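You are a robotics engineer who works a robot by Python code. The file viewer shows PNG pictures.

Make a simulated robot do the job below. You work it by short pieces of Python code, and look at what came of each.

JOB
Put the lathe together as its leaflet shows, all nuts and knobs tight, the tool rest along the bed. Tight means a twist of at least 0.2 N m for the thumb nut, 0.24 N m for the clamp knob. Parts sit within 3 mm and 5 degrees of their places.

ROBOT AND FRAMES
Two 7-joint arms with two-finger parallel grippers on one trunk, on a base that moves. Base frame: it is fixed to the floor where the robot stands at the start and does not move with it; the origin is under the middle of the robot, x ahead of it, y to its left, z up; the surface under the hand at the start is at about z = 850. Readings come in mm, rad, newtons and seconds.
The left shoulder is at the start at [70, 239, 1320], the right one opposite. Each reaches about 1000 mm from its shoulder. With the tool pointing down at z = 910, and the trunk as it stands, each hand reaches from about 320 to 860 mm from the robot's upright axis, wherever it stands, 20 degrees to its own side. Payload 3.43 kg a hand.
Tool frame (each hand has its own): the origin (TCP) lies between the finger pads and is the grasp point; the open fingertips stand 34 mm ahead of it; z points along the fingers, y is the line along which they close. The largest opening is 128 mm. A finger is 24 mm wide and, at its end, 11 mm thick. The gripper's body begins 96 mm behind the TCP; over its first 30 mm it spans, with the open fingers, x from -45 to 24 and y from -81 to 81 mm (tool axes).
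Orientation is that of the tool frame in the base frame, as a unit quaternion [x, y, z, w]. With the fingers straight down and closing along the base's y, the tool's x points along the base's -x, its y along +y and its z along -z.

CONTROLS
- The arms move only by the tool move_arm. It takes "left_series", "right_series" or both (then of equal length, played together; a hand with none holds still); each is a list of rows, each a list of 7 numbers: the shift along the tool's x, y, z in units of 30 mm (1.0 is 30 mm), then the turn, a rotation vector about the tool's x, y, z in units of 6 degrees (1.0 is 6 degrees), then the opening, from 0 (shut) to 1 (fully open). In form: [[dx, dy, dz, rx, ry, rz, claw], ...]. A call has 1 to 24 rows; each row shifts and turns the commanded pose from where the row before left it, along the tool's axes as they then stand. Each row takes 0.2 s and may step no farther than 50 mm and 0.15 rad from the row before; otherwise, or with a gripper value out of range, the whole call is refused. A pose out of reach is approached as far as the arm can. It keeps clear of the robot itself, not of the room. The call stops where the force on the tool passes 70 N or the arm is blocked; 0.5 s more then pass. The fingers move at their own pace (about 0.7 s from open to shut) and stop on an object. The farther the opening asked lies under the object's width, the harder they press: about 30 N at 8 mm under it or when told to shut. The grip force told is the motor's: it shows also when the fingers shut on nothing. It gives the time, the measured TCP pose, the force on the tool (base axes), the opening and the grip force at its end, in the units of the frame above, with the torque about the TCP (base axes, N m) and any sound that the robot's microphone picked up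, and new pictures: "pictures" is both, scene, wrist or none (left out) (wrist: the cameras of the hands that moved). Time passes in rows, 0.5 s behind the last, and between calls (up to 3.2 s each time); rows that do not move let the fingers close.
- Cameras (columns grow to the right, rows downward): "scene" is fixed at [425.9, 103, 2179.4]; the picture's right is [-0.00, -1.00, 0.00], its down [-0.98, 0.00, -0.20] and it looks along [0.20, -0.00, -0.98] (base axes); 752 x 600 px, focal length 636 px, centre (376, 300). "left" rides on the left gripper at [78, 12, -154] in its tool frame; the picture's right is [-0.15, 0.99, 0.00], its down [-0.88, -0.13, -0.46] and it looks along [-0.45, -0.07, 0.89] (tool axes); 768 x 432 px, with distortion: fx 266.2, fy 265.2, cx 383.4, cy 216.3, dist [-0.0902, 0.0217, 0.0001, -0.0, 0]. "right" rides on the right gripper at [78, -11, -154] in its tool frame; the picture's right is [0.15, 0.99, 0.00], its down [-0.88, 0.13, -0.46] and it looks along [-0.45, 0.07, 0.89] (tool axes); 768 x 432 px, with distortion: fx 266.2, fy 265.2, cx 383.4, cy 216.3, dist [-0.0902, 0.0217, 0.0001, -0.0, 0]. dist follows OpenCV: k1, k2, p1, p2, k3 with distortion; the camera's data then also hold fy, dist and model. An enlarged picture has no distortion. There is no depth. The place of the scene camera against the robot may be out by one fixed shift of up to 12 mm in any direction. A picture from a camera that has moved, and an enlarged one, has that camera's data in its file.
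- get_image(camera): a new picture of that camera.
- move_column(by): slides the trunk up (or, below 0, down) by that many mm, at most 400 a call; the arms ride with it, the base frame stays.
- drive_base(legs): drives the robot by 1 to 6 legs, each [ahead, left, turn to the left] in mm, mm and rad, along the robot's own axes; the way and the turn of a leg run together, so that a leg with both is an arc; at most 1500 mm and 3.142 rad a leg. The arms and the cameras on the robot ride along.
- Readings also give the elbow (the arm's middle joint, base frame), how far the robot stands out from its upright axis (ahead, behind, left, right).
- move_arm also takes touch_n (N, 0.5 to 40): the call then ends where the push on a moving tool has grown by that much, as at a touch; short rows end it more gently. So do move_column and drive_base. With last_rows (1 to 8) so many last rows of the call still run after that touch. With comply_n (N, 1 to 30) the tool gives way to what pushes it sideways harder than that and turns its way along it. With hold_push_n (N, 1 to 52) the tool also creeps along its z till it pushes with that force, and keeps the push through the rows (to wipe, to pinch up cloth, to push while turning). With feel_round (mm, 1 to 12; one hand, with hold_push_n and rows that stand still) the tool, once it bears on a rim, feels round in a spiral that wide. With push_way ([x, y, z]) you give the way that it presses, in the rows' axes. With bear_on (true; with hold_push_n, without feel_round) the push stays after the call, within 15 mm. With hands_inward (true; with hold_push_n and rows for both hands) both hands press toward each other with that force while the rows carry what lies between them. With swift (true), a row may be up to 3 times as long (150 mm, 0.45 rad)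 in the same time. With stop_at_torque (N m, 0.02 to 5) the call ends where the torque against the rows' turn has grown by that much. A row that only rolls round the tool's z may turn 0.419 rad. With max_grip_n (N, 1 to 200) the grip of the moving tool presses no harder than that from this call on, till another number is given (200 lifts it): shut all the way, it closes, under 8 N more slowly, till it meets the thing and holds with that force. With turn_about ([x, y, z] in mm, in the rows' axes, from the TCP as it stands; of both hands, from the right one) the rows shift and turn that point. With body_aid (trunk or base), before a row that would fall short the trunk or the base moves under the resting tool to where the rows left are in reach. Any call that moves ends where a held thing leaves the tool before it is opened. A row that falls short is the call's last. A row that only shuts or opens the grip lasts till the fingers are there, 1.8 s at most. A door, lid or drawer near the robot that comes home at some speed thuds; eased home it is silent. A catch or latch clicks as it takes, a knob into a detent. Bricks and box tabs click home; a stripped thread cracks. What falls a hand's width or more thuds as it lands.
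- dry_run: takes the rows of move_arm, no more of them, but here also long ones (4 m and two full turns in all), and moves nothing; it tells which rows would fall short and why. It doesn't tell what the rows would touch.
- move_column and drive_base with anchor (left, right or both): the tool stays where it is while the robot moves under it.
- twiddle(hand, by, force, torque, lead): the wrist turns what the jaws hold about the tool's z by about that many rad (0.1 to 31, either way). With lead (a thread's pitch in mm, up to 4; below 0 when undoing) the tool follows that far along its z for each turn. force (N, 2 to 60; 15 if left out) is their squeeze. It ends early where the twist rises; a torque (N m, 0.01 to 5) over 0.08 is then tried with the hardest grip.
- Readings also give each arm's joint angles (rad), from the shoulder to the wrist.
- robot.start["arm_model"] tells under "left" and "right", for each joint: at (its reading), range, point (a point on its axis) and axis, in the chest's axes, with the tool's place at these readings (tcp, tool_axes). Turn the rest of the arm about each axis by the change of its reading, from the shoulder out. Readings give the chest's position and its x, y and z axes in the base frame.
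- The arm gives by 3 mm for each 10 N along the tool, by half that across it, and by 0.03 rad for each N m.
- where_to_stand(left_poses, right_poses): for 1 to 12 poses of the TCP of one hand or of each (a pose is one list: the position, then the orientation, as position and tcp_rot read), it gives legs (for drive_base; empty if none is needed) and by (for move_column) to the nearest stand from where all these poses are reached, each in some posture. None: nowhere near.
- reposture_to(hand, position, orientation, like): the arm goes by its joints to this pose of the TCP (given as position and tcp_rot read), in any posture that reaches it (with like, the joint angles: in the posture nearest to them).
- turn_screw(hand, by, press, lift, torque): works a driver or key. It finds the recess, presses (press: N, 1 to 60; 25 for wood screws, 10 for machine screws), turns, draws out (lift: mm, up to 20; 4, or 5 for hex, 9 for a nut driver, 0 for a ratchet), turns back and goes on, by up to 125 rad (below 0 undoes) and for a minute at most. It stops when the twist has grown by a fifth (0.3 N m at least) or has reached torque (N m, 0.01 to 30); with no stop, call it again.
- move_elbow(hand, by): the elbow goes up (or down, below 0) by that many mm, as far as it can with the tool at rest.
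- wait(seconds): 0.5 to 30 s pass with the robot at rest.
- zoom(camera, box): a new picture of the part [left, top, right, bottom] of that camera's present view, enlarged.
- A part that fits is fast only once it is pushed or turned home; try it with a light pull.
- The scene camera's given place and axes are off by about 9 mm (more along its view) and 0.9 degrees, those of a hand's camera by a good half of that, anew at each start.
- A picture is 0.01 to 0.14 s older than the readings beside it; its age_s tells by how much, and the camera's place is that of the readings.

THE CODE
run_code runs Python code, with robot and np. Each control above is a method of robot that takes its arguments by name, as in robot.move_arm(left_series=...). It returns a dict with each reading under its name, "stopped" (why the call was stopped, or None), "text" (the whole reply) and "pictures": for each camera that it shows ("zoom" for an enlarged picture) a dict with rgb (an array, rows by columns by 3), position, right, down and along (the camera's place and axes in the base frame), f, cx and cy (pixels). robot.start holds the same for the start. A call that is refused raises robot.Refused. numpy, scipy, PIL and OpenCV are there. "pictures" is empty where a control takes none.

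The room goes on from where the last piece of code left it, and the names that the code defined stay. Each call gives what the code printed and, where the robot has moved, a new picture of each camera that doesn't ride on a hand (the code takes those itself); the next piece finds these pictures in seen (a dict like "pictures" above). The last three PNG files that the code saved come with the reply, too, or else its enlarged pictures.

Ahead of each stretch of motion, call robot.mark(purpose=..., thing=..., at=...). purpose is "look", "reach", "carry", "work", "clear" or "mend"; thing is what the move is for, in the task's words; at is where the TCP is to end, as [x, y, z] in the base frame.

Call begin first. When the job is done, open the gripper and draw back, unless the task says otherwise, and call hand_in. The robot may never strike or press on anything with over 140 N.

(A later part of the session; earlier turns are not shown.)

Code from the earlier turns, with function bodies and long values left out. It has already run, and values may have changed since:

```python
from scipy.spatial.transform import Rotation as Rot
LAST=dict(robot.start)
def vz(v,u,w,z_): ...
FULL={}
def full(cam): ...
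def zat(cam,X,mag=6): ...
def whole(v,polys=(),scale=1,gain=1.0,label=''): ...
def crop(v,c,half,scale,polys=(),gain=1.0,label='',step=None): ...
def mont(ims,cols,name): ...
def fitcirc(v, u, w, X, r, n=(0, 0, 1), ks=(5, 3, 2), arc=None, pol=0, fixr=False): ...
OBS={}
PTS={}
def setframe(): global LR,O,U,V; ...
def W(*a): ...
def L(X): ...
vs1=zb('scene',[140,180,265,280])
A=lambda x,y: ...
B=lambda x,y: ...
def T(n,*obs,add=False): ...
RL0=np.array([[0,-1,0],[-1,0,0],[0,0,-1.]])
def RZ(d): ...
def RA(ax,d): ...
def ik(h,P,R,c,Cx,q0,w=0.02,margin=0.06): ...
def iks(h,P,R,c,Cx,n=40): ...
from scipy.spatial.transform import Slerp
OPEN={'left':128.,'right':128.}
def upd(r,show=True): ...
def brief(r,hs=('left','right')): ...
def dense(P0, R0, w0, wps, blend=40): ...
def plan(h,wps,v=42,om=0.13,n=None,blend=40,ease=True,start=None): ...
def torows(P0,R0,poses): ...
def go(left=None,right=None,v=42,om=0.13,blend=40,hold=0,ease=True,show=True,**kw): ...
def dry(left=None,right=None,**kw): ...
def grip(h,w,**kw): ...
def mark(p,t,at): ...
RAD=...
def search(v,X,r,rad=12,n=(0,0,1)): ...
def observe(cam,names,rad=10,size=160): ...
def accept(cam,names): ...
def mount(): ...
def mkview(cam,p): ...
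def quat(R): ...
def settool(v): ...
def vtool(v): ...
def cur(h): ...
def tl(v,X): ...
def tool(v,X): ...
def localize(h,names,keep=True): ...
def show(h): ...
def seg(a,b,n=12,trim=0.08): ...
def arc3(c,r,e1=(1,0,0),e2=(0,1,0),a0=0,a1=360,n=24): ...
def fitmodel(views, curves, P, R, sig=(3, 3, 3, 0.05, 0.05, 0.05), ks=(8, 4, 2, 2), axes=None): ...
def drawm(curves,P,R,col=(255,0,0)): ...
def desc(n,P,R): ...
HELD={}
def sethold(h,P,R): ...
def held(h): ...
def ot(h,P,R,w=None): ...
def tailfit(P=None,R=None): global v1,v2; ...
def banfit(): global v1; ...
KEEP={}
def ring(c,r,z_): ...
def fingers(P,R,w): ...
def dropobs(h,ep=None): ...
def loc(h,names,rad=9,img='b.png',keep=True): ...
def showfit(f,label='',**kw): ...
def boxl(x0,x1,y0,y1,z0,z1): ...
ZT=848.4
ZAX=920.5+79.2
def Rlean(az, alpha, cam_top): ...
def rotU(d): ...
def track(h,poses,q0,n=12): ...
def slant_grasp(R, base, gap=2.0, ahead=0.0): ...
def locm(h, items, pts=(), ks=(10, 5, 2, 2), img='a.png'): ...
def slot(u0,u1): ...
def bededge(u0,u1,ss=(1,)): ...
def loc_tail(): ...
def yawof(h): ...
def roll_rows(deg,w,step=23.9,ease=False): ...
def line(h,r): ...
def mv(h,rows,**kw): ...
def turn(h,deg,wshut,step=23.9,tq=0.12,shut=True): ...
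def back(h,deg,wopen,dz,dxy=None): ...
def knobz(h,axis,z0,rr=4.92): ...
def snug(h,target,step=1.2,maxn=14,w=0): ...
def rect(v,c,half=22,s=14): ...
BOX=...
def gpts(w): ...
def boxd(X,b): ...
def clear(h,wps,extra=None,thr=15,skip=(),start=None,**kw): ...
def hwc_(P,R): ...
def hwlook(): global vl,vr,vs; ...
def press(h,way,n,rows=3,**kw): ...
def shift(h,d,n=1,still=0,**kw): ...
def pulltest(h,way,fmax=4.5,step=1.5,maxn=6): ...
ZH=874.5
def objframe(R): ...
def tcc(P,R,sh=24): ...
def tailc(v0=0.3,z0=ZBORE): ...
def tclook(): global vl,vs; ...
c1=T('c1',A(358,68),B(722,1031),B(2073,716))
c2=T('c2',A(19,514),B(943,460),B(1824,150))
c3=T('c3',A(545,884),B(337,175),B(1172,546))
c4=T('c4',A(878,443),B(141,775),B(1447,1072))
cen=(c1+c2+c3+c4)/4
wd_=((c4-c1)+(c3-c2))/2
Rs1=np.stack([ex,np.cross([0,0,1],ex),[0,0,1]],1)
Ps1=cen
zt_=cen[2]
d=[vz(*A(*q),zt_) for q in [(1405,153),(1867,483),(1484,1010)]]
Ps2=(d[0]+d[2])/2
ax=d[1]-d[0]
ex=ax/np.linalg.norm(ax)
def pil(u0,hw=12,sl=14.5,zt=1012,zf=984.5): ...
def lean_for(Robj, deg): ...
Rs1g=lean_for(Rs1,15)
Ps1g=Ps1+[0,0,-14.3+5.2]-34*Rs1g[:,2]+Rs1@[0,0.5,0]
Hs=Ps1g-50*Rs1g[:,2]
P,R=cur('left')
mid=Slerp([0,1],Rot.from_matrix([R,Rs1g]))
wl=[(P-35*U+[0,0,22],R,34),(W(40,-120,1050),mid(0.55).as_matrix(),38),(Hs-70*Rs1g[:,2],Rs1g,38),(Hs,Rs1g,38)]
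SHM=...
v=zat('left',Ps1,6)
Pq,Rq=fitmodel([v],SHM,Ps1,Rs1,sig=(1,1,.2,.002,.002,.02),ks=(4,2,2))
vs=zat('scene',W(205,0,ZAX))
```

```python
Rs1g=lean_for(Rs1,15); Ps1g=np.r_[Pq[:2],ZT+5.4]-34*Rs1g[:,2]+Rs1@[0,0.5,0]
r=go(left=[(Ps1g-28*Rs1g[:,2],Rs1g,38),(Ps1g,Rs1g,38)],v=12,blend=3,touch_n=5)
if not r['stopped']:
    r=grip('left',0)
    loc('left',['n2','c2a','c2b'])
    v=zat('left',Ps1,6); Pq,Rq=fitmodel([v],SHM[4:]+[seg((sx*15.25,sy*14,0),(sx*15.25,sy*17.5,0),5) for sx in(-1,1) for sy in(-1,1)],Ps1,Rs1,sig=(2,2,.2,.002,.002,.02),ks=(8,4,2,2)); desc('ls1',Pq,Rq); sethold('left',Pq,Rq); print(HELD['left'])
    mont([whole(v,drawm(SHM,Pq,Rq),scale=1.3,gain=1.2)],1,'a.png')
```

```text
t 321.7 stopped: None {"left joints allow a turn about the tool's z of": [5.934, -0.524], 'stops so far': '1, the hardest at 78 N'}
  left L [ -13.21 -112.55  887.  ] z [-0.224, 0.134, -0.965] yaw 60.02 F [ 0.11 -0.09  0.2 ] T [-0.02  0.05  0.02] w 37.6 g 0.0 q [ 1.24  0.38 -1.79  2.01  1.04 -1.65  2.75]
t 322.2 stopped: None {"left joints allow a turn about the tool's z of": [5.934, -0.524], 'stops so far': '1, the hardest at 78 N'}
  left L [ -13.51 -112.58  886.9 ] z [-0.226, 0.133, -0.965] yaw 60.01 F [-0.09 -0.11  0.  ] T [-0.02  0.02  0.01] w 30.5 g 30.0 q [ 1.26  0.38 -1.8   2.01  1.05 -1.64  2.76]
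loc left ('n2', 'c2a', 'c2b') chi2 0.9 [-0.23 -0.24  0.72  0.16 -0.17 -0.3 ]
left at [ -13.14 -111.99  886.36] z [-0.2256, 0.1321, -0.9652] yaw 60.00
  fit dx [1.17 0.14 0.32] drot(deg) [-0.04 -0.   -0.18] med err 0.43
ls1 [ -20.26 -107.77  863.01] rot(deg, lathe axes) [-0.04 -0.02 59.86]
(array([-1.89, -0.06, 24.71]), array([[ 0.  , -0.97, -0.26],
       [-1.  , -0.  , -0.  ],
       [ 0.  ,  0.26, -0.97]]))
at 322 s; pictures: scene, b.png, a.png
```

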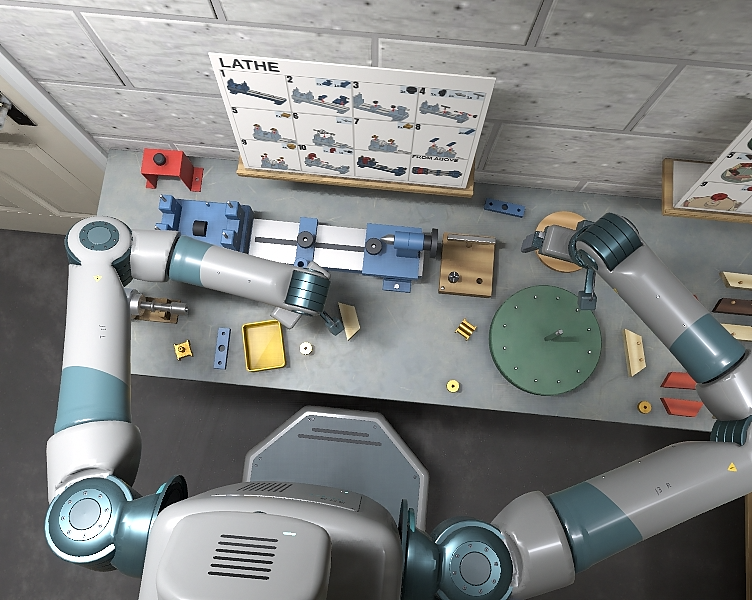

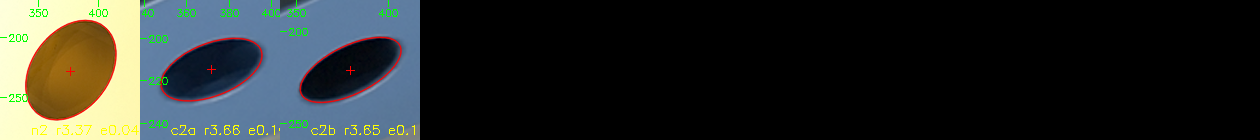

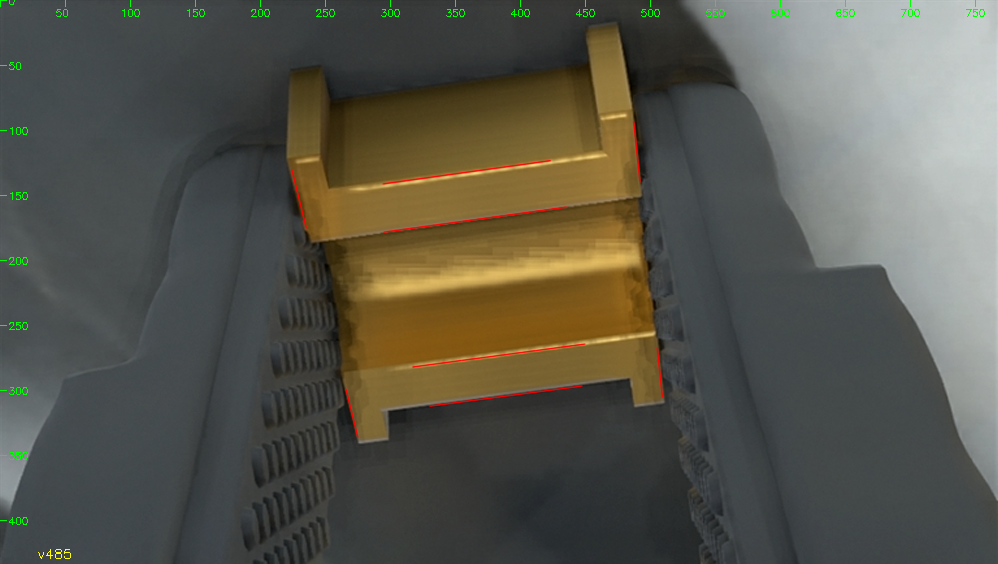

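```python
SHP=np.array([[x,y,z_] for x in(-15.3,0,15.3) for y in(-18,-9,0,9,18) for z_ in(0,-14.3)])
wl=[ot('left',Pq+[0,0,70]-12*V,Rq),ot('left',W(-120,-120,1050),LR@RZ(25)),ot('left',W(-262,-60,1078),LR),ot('left',W(-270,0.2,1072),LR),ot('left',W(-270,0.2,1032),LR)]
clear('left',wl,SHP,blend=25)
Prest=W(340,42.6,921.3); Rrg=lean_for(LR,12); Prg=Prest+[0,0,-9]-34*Rrg[:,2]+0*V
wr=[(Prg-110*Rrg[:,2]+20*U,Rrg,118),(Prg-50*Rrg[:,2],Rrg,118)]
clear('right',wr+[(Prg,Rrg,116)],blend=25)
rl=dry(left=wl); rr=dry(right=wr+[(Prg,Rrg,116)])
```

```text
clearance [(('part', 'table'), (4.2, [-13.0, -113.0, 890.0])), (('part', 'pL'), (5.7, [-270.0, -8.0, 1055.0])), (('finger', 'table'), (5.9, [-13.0, -113.0, 890.0])), (('finger', 'pL'), (8.1, [-270.0, -8.0, 1055.0])), (('finger', 'banjo'), (8.9, [-13.0, -113.0, 890.0])), (('part', 'sLB'), (9.8, [-270.0, -8.0, 1072.0])), (('part', 'sLF'), (10.2, [-270.0, -8.0, 1072.0])), (('finger', 'post'), (13.0, [-13.0, -113.0, 890.0]))]
clearance [(('finger', 'hw'), (1.5, [340.0, 29.0, 977.0])), (('finger', 'shaft'), (2.1, [340.0, 35.0, 948.0])), (('body', 'hw'), (2.9, [340.0, 36.0, 946.0])), (('finger', 'rest'), (8.0, [340.0, 36.0, 946.0]))]
every row is in reach
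every row is in reach
at 322 s; pictures: scene
```

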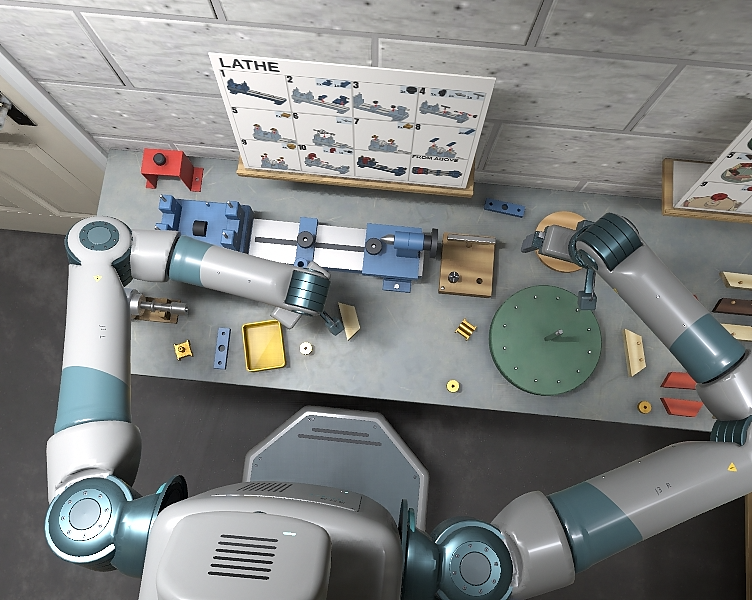

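```python
Rrg=Rlean(180,15,True); print((LR.T@Rrg).round(2))
Prg=Prest+[0,0,-7.2]-34*Rrg[:,2]
wr=[(Prg-120*Rrg[:,2]+25*U-15*V,Rrg,40),(Prg-50*Rrg[:,2],Rrg,30)]
clear('right',wr+[(Prg,Rrg,26)],blend=25); rr=dry(left=wl,right=wr)
if 'every' in rr['text']:
    mark('reach','tool rest',Prg)
    r=go(left=wl,right=wr,v=40,om=0.14,blend=25)
    loc('right',['c1a','c1b','kn2','wd','n3'])
    RESTM=[seg((sx*14,sy*5,0),(sx*46,sy*5,0),8) for sx in(-1,1) for sy in(-1,1)]+[seg((sx*50,-4,0),(sx*50,4,0),5) for sx in(-1,1)]
    v=zat('right',Prest,2.5)
    mont([whole(FULL['right']),whole(v,drawm(RESTM,Prest,LR),scale=1.4)],1,'a.png')
```

```text
[[-0.97  0.   -0.26]
 [ 0.    1.    0.  ]
 [ 0.26  0.   -0.97]]
clearance [(('finger', 'rest'), (7.4, [349.0, 43.0, 947.0])), (('finger', 'reststem'), (8.5, [349.0, 43.0, 947.0]))]
every row is in reach
t 326.7 stopped: None {"left joints allow a turn about the tool's z of": [4.014, -1.92], "right joints allow a turn about the tool's z of": [3.84, -2.094], 'stops so far': '1, the hardest at 78 N'}
  left L [-273.51   -8.21 1050.9 ] z [0.009, 0.26, -0.965] yaw -0.08 F [-0.48 -0.25  0.3 ] T [ 0.02 -0.03  0.01] w 30.5 g 30.2 q [ 1.57  1.09 -1.68  2.04  1.3  -1.31  0.99]
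  right L [359.91  41.07 995.  ] z [-0.259, -0.007, -0.966] yaw -89.96 F [0.18 1.13 0.  ] T [ 0.02 -0.01  0.02] w 29.5 g 0.0 q [ 1.36  0.88 -1.5   1.62 -1.51  1.31 -0.87]
loc right ('c1a', 'n3') chi2 2.7 [-0.61 -1.27  1.35  0.46 -0.31 -0.17]
right at [360.33  41.71 995.62] z [-0.2588, -0.0047, -0.9659] yaw -89.89
at 327 s; pictures: scene, b.png, a.png
```

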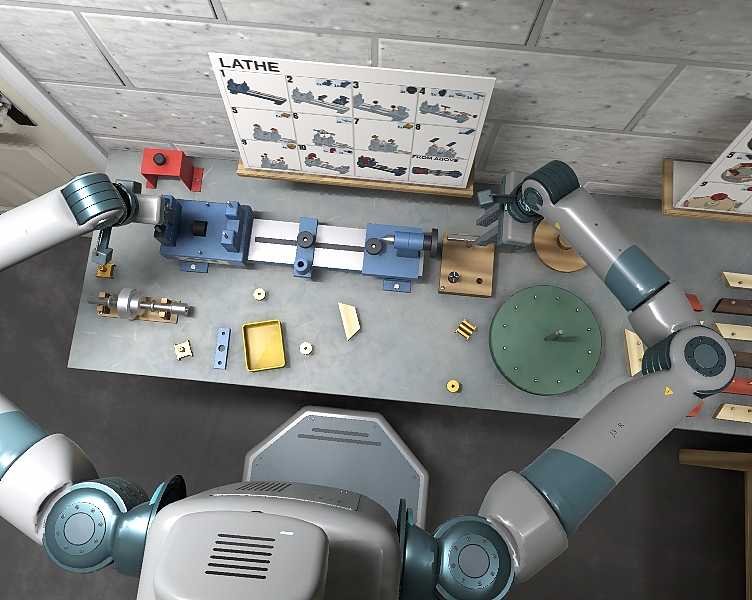

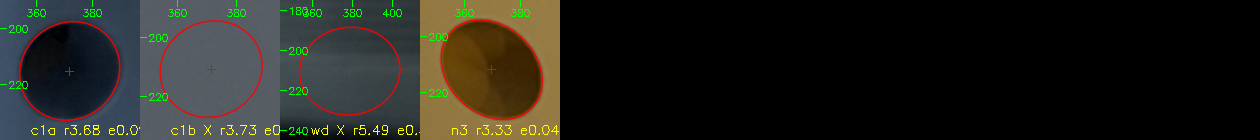

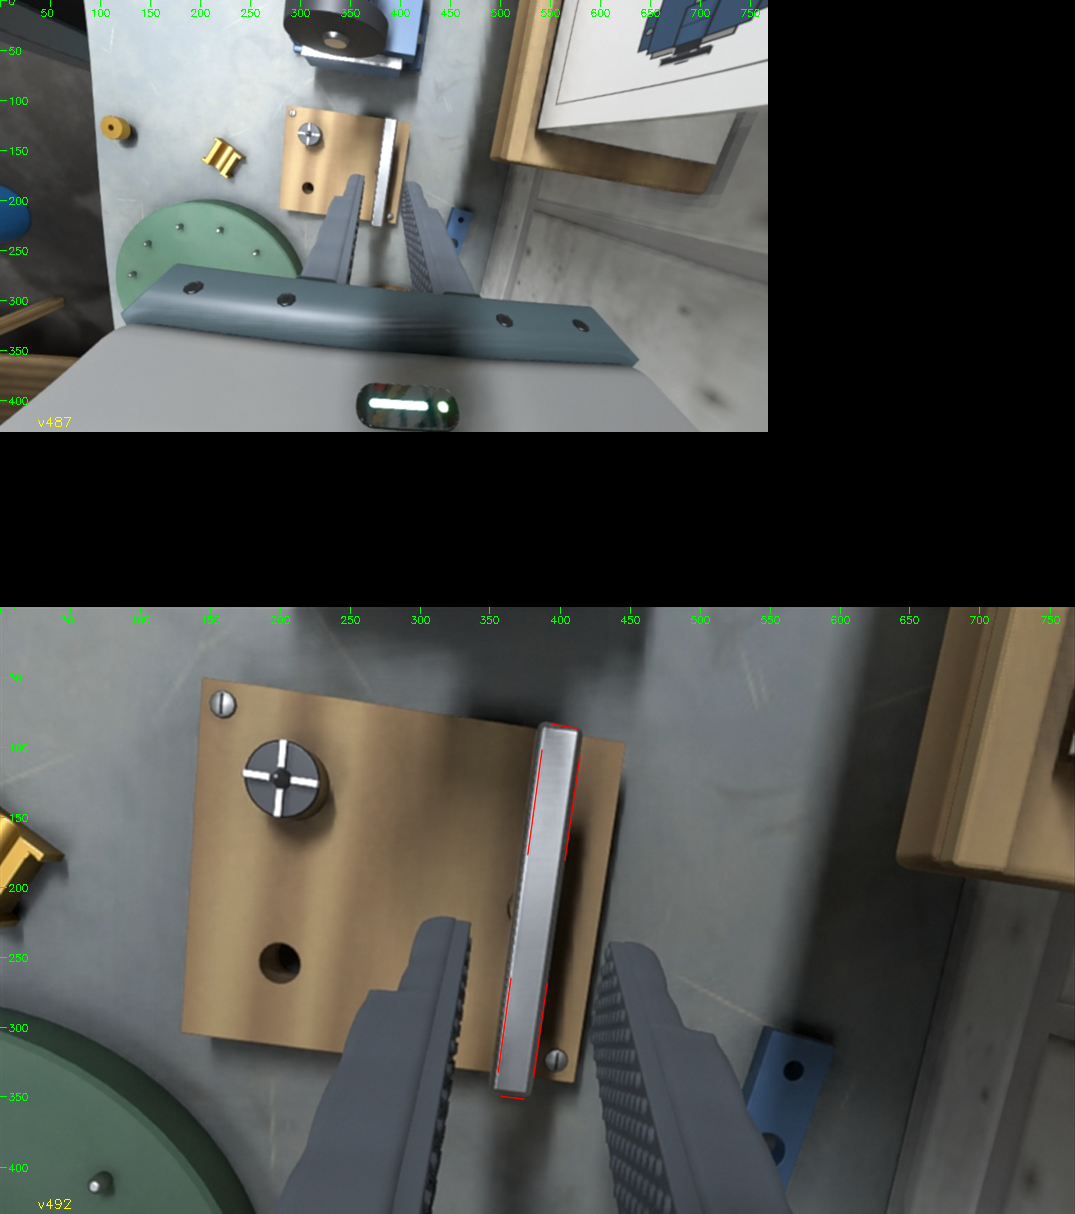

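```python
for q in [(536,750),(582,760),(494,1075),(533,1080),(558,722),(512,1096)]: print(L(vz(*A(*q),920.5)))
f=fitcirc(*A(280,962),W(367,-35,ZH),6.5); print(L(f['c']),f['r']); PTS['hole']=f['c']; RAD['hole']=f['r']; OBS['hole']=[(f['v'],*f['uv'])]
RESTM=[seg((sx*16,sy*5.9,-1),(sx*46,sy*5.9,-1),8) for sx in(-1,1) for sy in(-1,1)]+[seg((sx*50,-4,-1),(sx*50,4,-1),5) for sx in(-1,1)]
Pr_,Rr_=fitmodel([v],RESTM,W(339.8,42.2,921.3),LR,sig=(1,1,.5,.002,.002,.02),ks=(2,2)); desc('rest',Pr_,Rr_)
Prg=Pr_+[0,0,-7.0]-34*Rrg[:,2]
r=go(right=[(Prg-25*Rrg[:,2],Rrg,28),(Prg,Rrg,26)],v=12,blend=3,touch_n=5)
if not r['stopped']:
    r=grip('right',0)
    loc('right',['c1a','n3','hole'])
    v=zat('right',Pr_,2.5); Pr2,Rr2=fitmodel([v],RESTM,Pr_,LR,sig=(1,1,.3,.002,.005,.02),ks=(4,2,2)); desc('rest',Pr2,Rr2); sethold('right',Pr2,Rr2); print(HELD['right'])
    mont([whole(v,drawm(RESTM,Pr2,Rr2),scale=1.4)],1,'a.png')
```

```text
[296.84  36.21 920.5 ]
[297.56  48.47 920.5 ]
[384.48  36.72 920.5 ]
[384.48  47.78 920.5 ]
[289.18  40.88 920.5 ]
[389.86  42.55 920.5 ]
[367.53 -35.24 874.5 ] 6.59979816965423
  fit dx [ 0.08  0.62 -4.62] drot(deg) [-0.    0.    0.03] med err 0.42
rest [339.88  42.82 916.68] rot(deg, lathe axes) [-0.    0.    0.03]
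t 329.5 stopped: None {"right joints allow a turn about the tool's z of": [3.84, -2.094], 'stops so far': '1, the hardest at 78 N'}
  right L [349.09  44.46 941.1 ] z [-0.259, 0.003, -0.966] yaw -89.88 F [ 0.81 -1.02  0.3 ] T [-0.01  0.03 -0.01] w 25.8 g 0.1 q [ 1.28  0.84 -1.52  1.58 -1.57  1.23 -0.88]
t 330.1 stopped: None {"right joints allow a turn about the tool's z of": [3.84, -2.094], 'stops so far': '1, the hardest at 78 N'}
  right L [350.31  43.38 940.5 ] z [-0.259, -0.004, -0.966] yaw -89.85 F [ 0.67 -2.54  0.5 ] T [-0.16  0.04  0.05] w 11.8 g 29.8 q [ 1.28  0.84 -1.52  1.57 -1.56  1.23 -0.88]
loc right ('c1a', 'n3', 'hole') chi2 4.7 [-0.35 -1.    1.03 -0.81  0.21  0.25]
right at [349.82  43.39 941.1 ] z [-0.2585, -0.004, -0.966] yaw -89.77
  fit dx [ 0.19 -0.5  -0.11] drot(deg) [-0.   -0.02 -0.06] med err 0.28
rest [340.07  42.32 916.57] rot(deg, lathe axes) [-0.   -0.02 -0.06]
(array([ 3.08, -0.95, 26.22]), array([[-0.97, -0.  ,  0.26],
       [-0.01,  1.  , -0.  ],
       [-0.26, -0.  , -0.97]]))
at 330 s; pictures: scene, b.png, a.png
```

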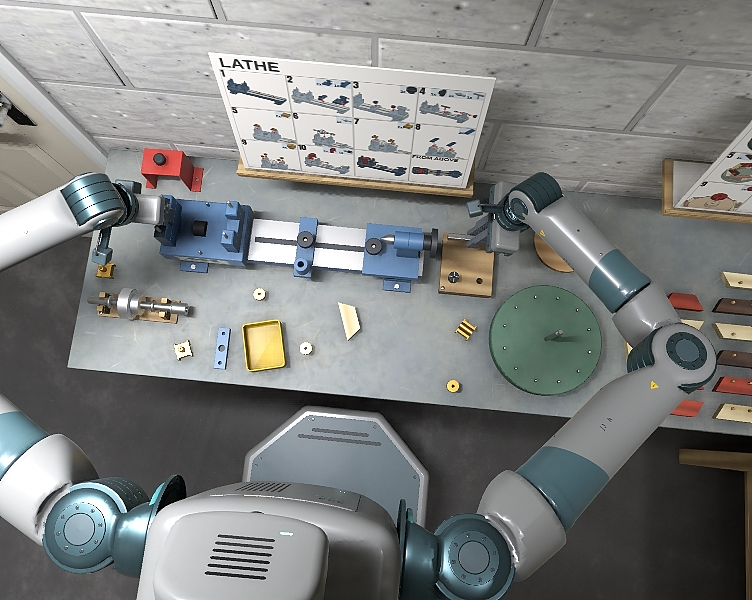

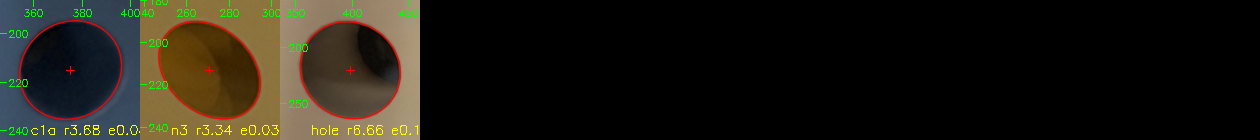

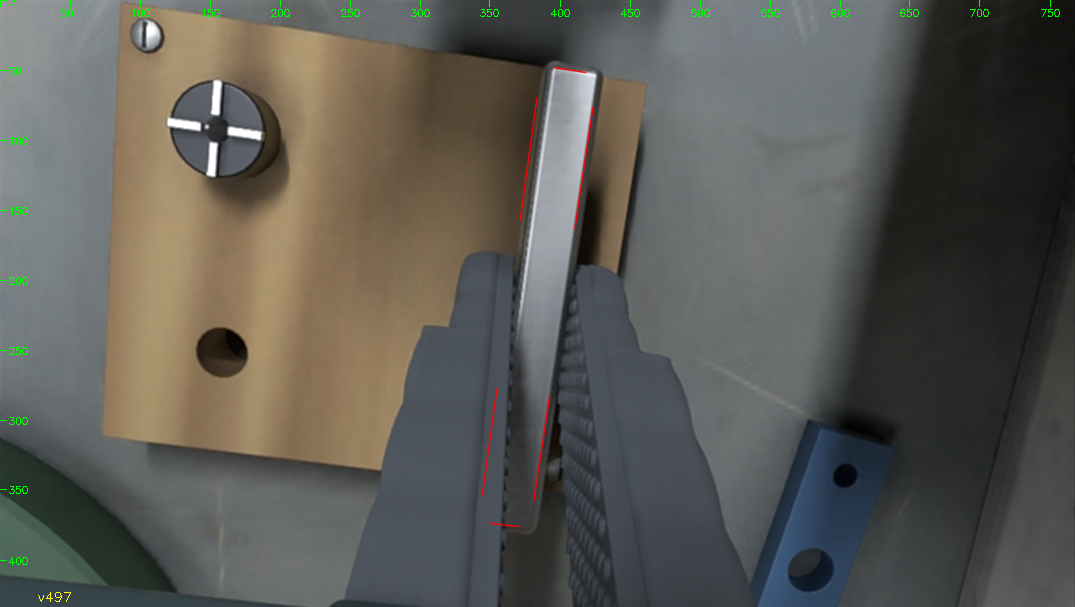

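```python
import inspect
vs=full('scene'); vl=full('left'); vr=full('right')
print(type(vs), vs.keys() if isinstance(vs,dict) else dir(vs))
mont([whole(vs,scale=2)],1,'a.png')
mont([whole(vl,scale=2)],1,'b.png')
mont([whole(vr,scale=2)],1,'c.png')
show('left');show('right')
```

```text
<class 'dict'> dict_keys(['id', 'cam', 't0', 'C0', 'f', 'fy', 'cx', 'cy', 'dist', 'rgb', 'epoch'])
left at [-273.09   -7.6  1050.77] z [0.0074, 0.2611, -0.9653] yaw -0.09
right at [349.82  43.39 941.1 ] z [-0.2585, -0.004, -0.966] yaw -89.77
at 330 s; pictures: a.png, b.png, c.png
```

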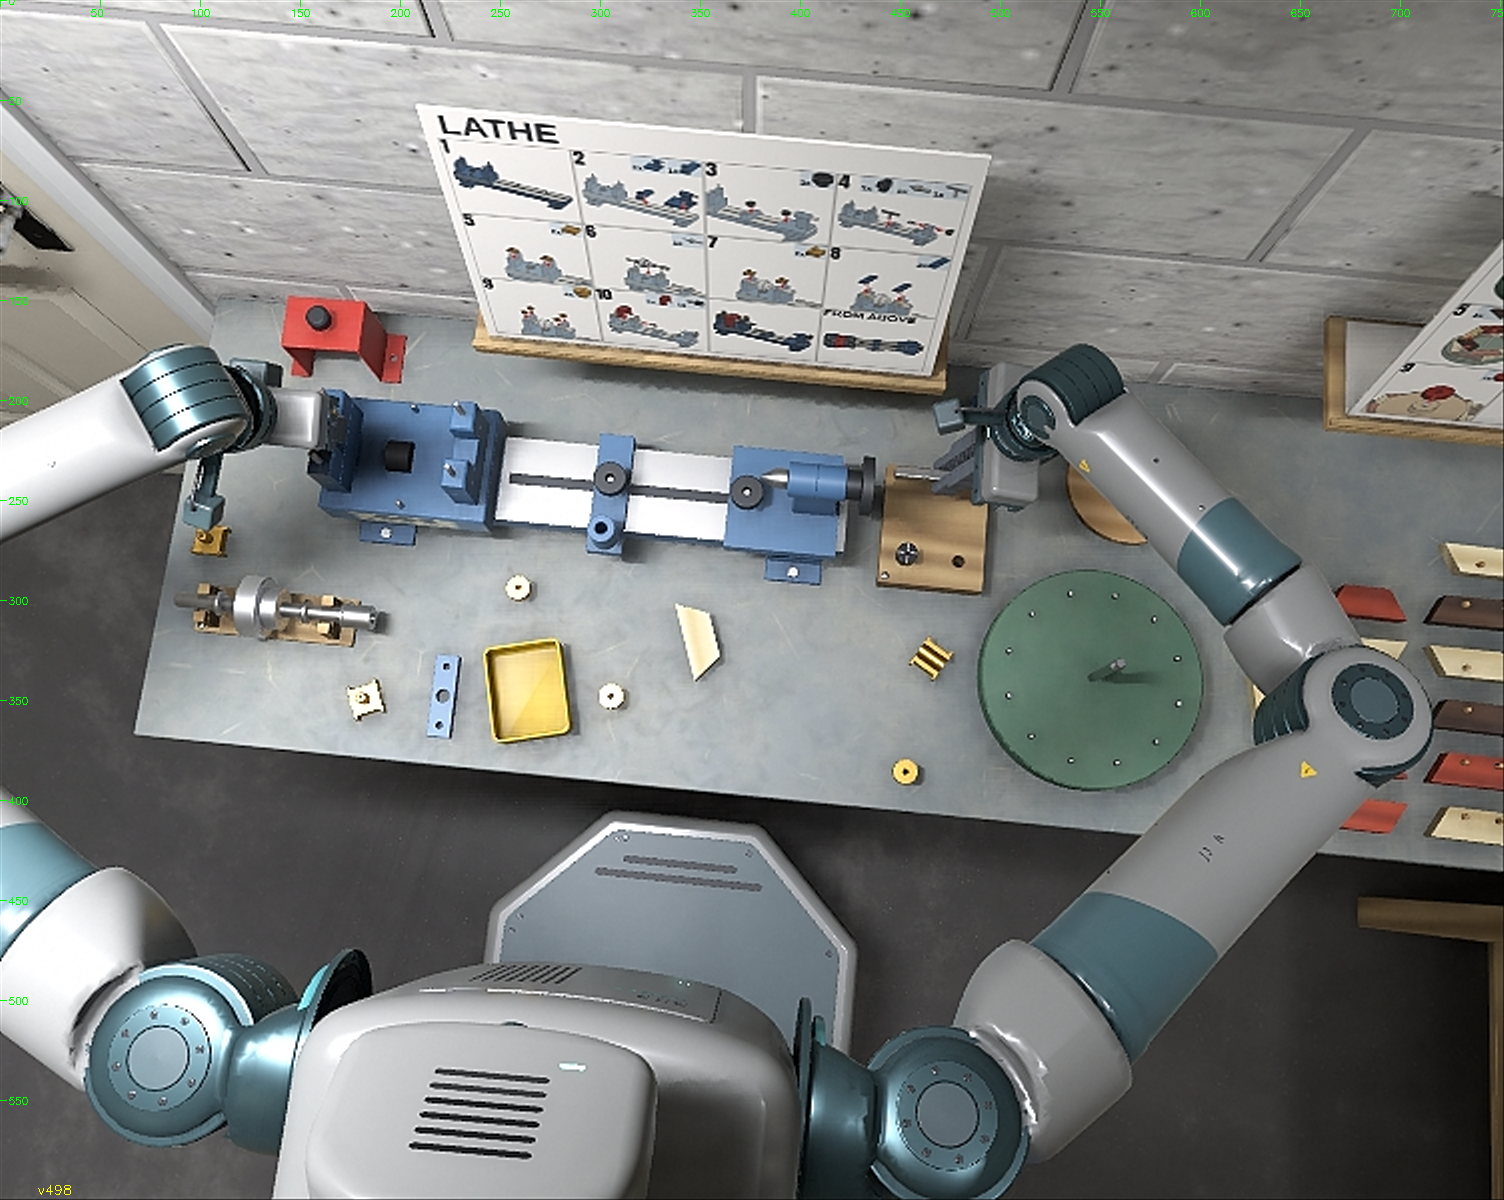

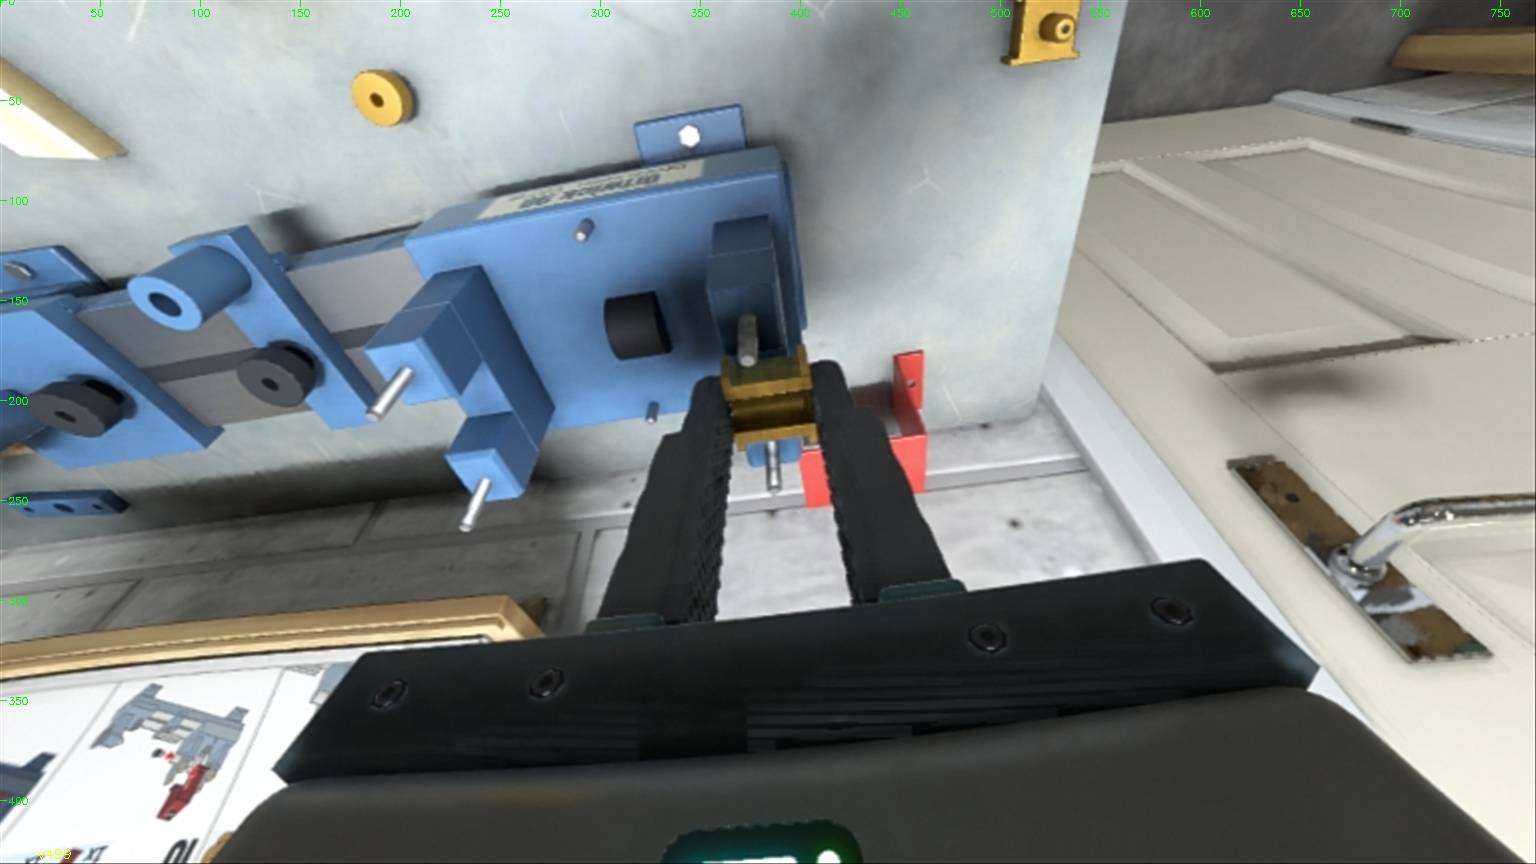

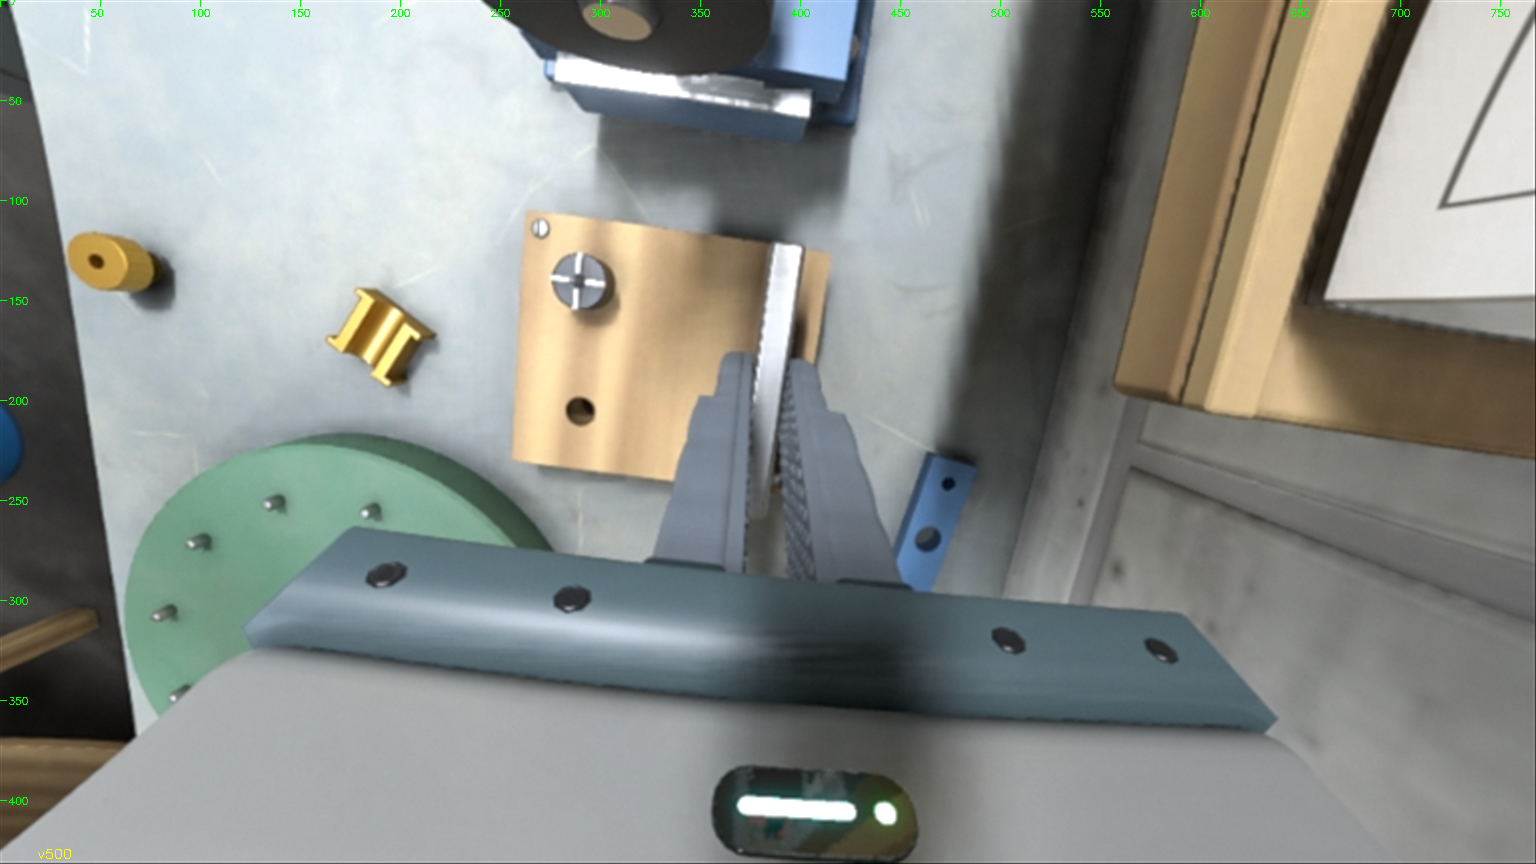

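```python
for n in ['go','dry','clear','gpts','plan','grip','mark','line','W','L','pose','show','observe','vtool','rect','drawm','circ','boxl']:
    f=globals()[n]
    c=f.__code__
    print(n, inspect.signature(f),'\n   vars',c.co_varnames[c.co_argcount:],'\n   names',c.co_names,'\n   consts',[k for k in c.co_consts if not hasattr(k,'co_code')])
print(LAST.keys())
print(OPEN, L(held('right')[0]), LR.T@held('right')[1])
```

```text
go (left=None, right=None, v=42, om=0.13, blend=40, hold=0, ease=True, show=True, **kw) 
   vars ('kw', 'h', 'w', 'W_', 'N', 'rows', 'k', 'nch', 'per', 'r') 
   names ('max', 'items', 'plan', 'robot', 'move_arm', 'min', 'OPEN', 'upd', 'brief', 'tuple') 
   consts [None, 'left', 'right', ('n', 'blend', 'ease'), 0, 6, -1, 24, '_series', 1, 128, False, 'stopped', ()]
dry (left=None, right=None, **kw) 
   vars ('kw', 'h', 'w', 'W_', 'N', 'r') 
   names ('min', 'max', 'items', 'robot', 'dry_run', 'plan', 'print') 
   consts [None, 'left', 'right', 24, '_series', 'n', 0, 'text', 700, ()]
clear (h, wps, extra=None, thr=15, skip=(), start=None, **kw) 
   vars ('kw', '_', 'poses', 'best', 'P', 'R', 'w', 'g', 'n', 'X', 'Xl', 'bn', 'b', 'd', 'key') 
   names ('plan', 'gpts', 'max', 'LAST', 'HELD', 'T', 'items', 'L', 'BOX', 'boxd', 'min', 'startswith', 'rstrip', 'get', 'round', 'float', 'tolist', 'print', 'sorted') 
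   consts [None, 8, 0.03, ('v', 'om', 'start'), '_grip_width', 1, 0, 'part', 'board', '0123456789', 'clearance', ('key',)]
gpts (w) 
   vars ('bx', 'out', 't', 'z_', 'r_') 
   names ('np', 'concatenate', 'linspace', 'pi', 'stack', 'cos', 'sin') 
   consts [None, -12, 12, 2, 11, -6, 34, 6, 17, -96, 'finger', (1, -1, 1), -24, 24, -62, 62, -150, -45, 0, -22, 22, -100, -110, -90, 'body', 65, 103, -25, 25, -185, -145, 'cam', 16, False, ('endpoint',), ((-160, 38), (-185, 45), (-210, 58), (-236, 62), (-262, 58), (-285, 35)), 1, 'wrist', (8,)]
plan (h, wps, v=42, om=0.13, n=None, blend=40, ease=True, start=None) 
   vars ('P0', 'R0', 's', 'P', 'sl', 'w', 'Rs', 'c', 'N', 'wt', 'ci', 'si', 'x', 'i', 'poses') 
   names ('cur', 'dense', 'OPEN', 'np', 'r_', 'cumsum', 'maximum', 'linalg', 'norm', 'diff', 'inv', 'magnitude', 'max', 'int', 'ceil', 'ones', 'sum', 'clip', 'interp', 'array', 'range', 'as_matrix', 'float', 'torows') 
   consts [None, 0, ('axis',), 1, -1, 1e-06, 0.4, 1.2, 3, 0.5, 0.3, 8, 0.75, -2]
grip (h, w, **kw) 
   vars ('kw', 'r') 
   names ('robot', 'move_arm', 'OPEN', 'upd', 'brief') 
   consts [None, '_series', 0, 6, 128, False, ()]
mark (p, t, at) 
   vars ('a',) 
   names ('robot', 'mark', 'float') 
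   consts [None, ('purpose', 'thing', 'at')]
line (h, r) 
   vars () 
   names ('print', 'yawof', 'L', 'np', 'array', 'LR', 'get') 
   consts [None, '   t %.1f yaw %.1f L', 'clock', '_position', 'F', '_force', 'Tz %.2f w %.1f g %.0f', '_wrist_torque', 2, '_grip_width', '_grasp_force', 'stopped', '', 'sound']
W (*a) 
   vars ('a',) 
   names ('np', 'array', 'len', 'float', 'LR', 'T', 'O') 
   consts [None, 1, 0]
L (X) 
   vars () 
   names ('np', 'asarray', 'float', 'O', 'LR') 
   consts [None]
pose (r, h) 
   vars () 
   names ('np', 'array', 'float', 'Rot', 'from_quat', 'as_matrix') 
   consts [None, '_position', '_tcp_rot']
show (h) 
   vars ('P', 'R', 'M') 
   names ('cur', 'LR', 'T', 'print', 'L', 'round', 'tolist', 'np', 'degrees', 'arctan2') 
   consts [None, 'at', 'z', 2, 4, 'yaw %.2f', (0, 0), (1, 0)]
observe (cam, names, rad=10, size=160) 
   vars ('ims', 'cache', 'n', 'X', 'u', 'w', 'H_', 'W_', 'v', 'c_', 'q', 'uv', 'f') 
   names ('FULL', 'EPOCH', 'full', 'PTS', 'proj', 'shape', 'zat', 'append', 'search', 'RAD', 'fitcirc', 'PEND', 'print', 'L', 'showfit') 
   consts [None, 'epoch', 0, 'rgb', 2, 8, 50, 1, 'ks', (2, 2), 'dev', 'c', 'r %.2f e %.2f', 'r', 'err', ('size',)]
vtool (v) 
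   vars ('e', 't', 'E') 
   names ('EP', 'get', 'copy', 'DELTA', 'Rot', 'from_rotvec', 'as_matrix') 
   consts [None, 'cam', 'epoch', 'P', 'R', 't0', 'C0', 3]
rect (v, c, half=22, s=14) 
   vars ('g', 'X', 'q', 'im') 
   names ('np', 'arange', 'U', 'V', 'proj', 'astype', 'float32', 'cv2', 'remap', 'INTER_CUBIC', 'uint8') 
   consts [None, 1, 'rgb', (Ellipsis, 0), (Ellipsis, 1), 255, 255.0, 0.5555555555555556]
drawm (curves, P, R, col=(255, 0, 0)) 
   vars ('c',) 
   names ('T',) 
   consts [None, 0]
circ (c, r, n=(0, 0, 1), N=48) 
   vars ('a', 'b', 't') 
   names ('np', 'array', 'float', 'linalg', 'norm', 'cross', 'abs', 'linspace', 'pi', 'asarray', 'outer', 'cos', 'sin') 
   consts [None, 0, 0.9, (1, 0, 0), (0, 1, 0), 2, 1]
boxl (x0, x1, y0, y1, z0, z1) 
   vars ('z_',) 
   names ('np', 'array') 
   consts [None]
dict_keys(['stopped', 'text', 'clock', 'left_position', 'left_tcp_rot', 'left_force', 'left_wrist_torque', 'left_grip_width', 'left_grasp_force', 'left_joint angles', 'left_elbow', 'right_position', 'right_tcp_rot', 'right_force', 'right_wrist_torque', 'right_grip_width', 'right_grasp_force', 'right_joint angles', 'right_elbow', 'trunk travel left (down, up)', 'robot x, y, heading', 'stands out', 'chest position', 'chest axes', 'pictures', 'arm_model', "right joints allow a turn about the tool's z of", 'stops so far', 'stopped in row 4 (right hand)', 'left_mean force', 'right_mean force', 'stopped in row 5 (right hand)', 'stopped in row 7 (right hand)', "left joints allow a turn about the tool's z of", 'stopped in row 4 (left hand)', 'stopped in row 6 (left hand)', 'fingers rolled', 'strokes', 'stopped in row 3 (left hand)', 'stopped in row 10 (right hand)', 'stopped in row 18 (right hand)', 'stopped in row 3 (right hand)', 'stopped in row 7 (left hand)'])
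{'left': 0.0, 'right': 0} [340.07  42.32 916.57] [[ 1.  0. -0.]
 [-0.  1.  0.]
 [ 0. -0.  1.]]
at 330 s; pictures: none, as the robot has not moved
```

```python
Pc,Rc=cur('right')
sethold('right',W(340.07,43.25,921.3),LR.copy())
print(HELD['right'])
RESTP=np.array([[x,y,z_] for x in (-50,-25,0,25,50) for y in (-6,6) for z_ in (0,-12.5)]+[[x,y,z_] for x,y in ((6,0),(-6,0),(0,6),(0,-6)) for z_ in (-30,-50,-73)],float)
w1=ot('right',W(340.07,43.25,921.3+36),LR,0)
w2=ot('right',W(340,35,921.3+90),LR,0)
w3=ot('right',W(330,-66,921.3+125),LR,0)
w4=ot('right',W(60,-62,921.3+128),LR,0)
w5=ot('right',W(0,-55.9,921.3+122),LR,0)
for k in ('rest','reststem'): BOX.pop(k,None)
clear('right',[w1,w2,w3,w4,w5],extra=RESTP)
dry(right=[w1,w2,w3,w4,w5])
```

```text
(array([ 4.3 , -0.04, 21.65]), array([[-0.97, -0.  ,  0.26],
       [-0.  ,  1.  , -0.  ],
       [-0.26, -0.  , -0.97]]))
clearance [(('part', 'holder'), (-11.9, [350.0, 43.0, 953.0])), (('part', 'table'), (3.9, [350.0, 43.0, 945.0])), (('part', 'post'), (11.3, [10.0, -56.0, 1063.0]))]
every row is in reach
at 330 s; pictures: scene
```

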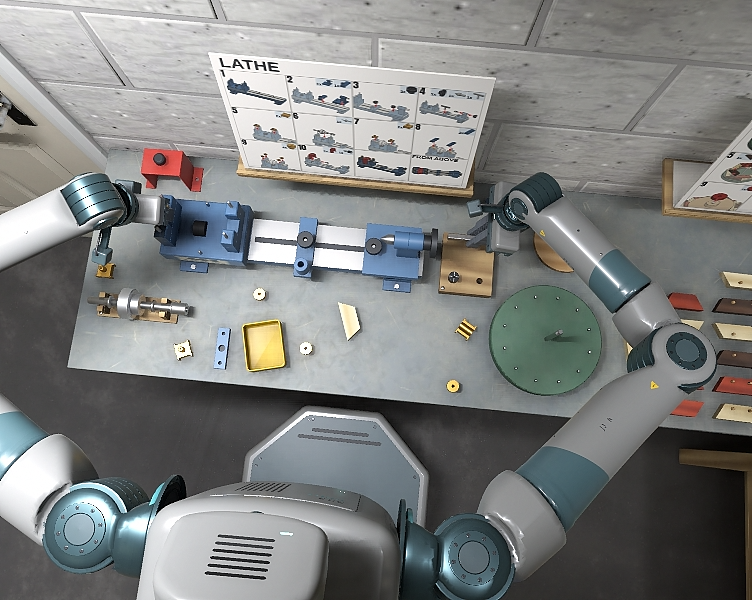

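```python
mark('carry','tool rest',ot('right',W(0,-55.9,975),LR)[0])
r=go(right=[w1],v=12,touch_n=10)
if not r['stopped']:
    r=go(right=[w2,w3,w4,w5])
loc('right',['kn1','n1','n2','sRF','sRB','bp'])
Pt,Rt=held('right'); print(L(Pt), LR.T@Rt)
vl=full('left'); vr=full('right')
a=zat('left',W(0,-56,990),3); b=zat('right',W(0,-56,975),4); c=zat('scene',W(0,-56,1000),6)
mont([whole(a),whole(b),whole(c)],2,'a.png')
```

```text
t 332.1 stopped: None {"right joints allow a turn about the tool's z of": [3.84, -2.094], 'stops so far': '1, the hardest at 78 N'}
  right L [348.55  42.89 977.4 ] z [-0.257, 0.001, -0.966] yaw -89.72 F [-0.35  0.47 -1.4 ] T [0.02 0.   0.  ] w 11.8 g 29.8 q [ 1.32  0.86 -1.5   1.62 -1.54  1.28 -0.85]
t 335.2 stopped: None {"right joints allow a turn about the tool's z of": [2.967, -2.967], 'stops so far': '1, the hardest at 78 N'}
  right L [   8.04  -55.33 1062.6 ] z [-0.258, 0.003, -0.966] yaw -89.79 F [-0.06  0.6  -1.9 ] T [ 0.02 -0.03 -0.04] w 11.8 g 29.3 q [ 1.47  0.29 -1.52  1.83 -1.66  1.36 -0.03]
loc right ('kn1', 'n1', 'n2', 'sRB') chi2 3.8 [ 0.05  1.3  -0.57  0.14 -0.31 -0.67]
right at [   7.65  -54.92 1062.02] z [-0.2586, 0.001, -0.966] yaw -89.81
[  -2.11  -54.95 1042.22] [[ 1.  0.  0.]
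 [-0.  1. -0.]
 [-0.  0.  1.]]
at 335 s; pictures: scene, b.png, a.png
```

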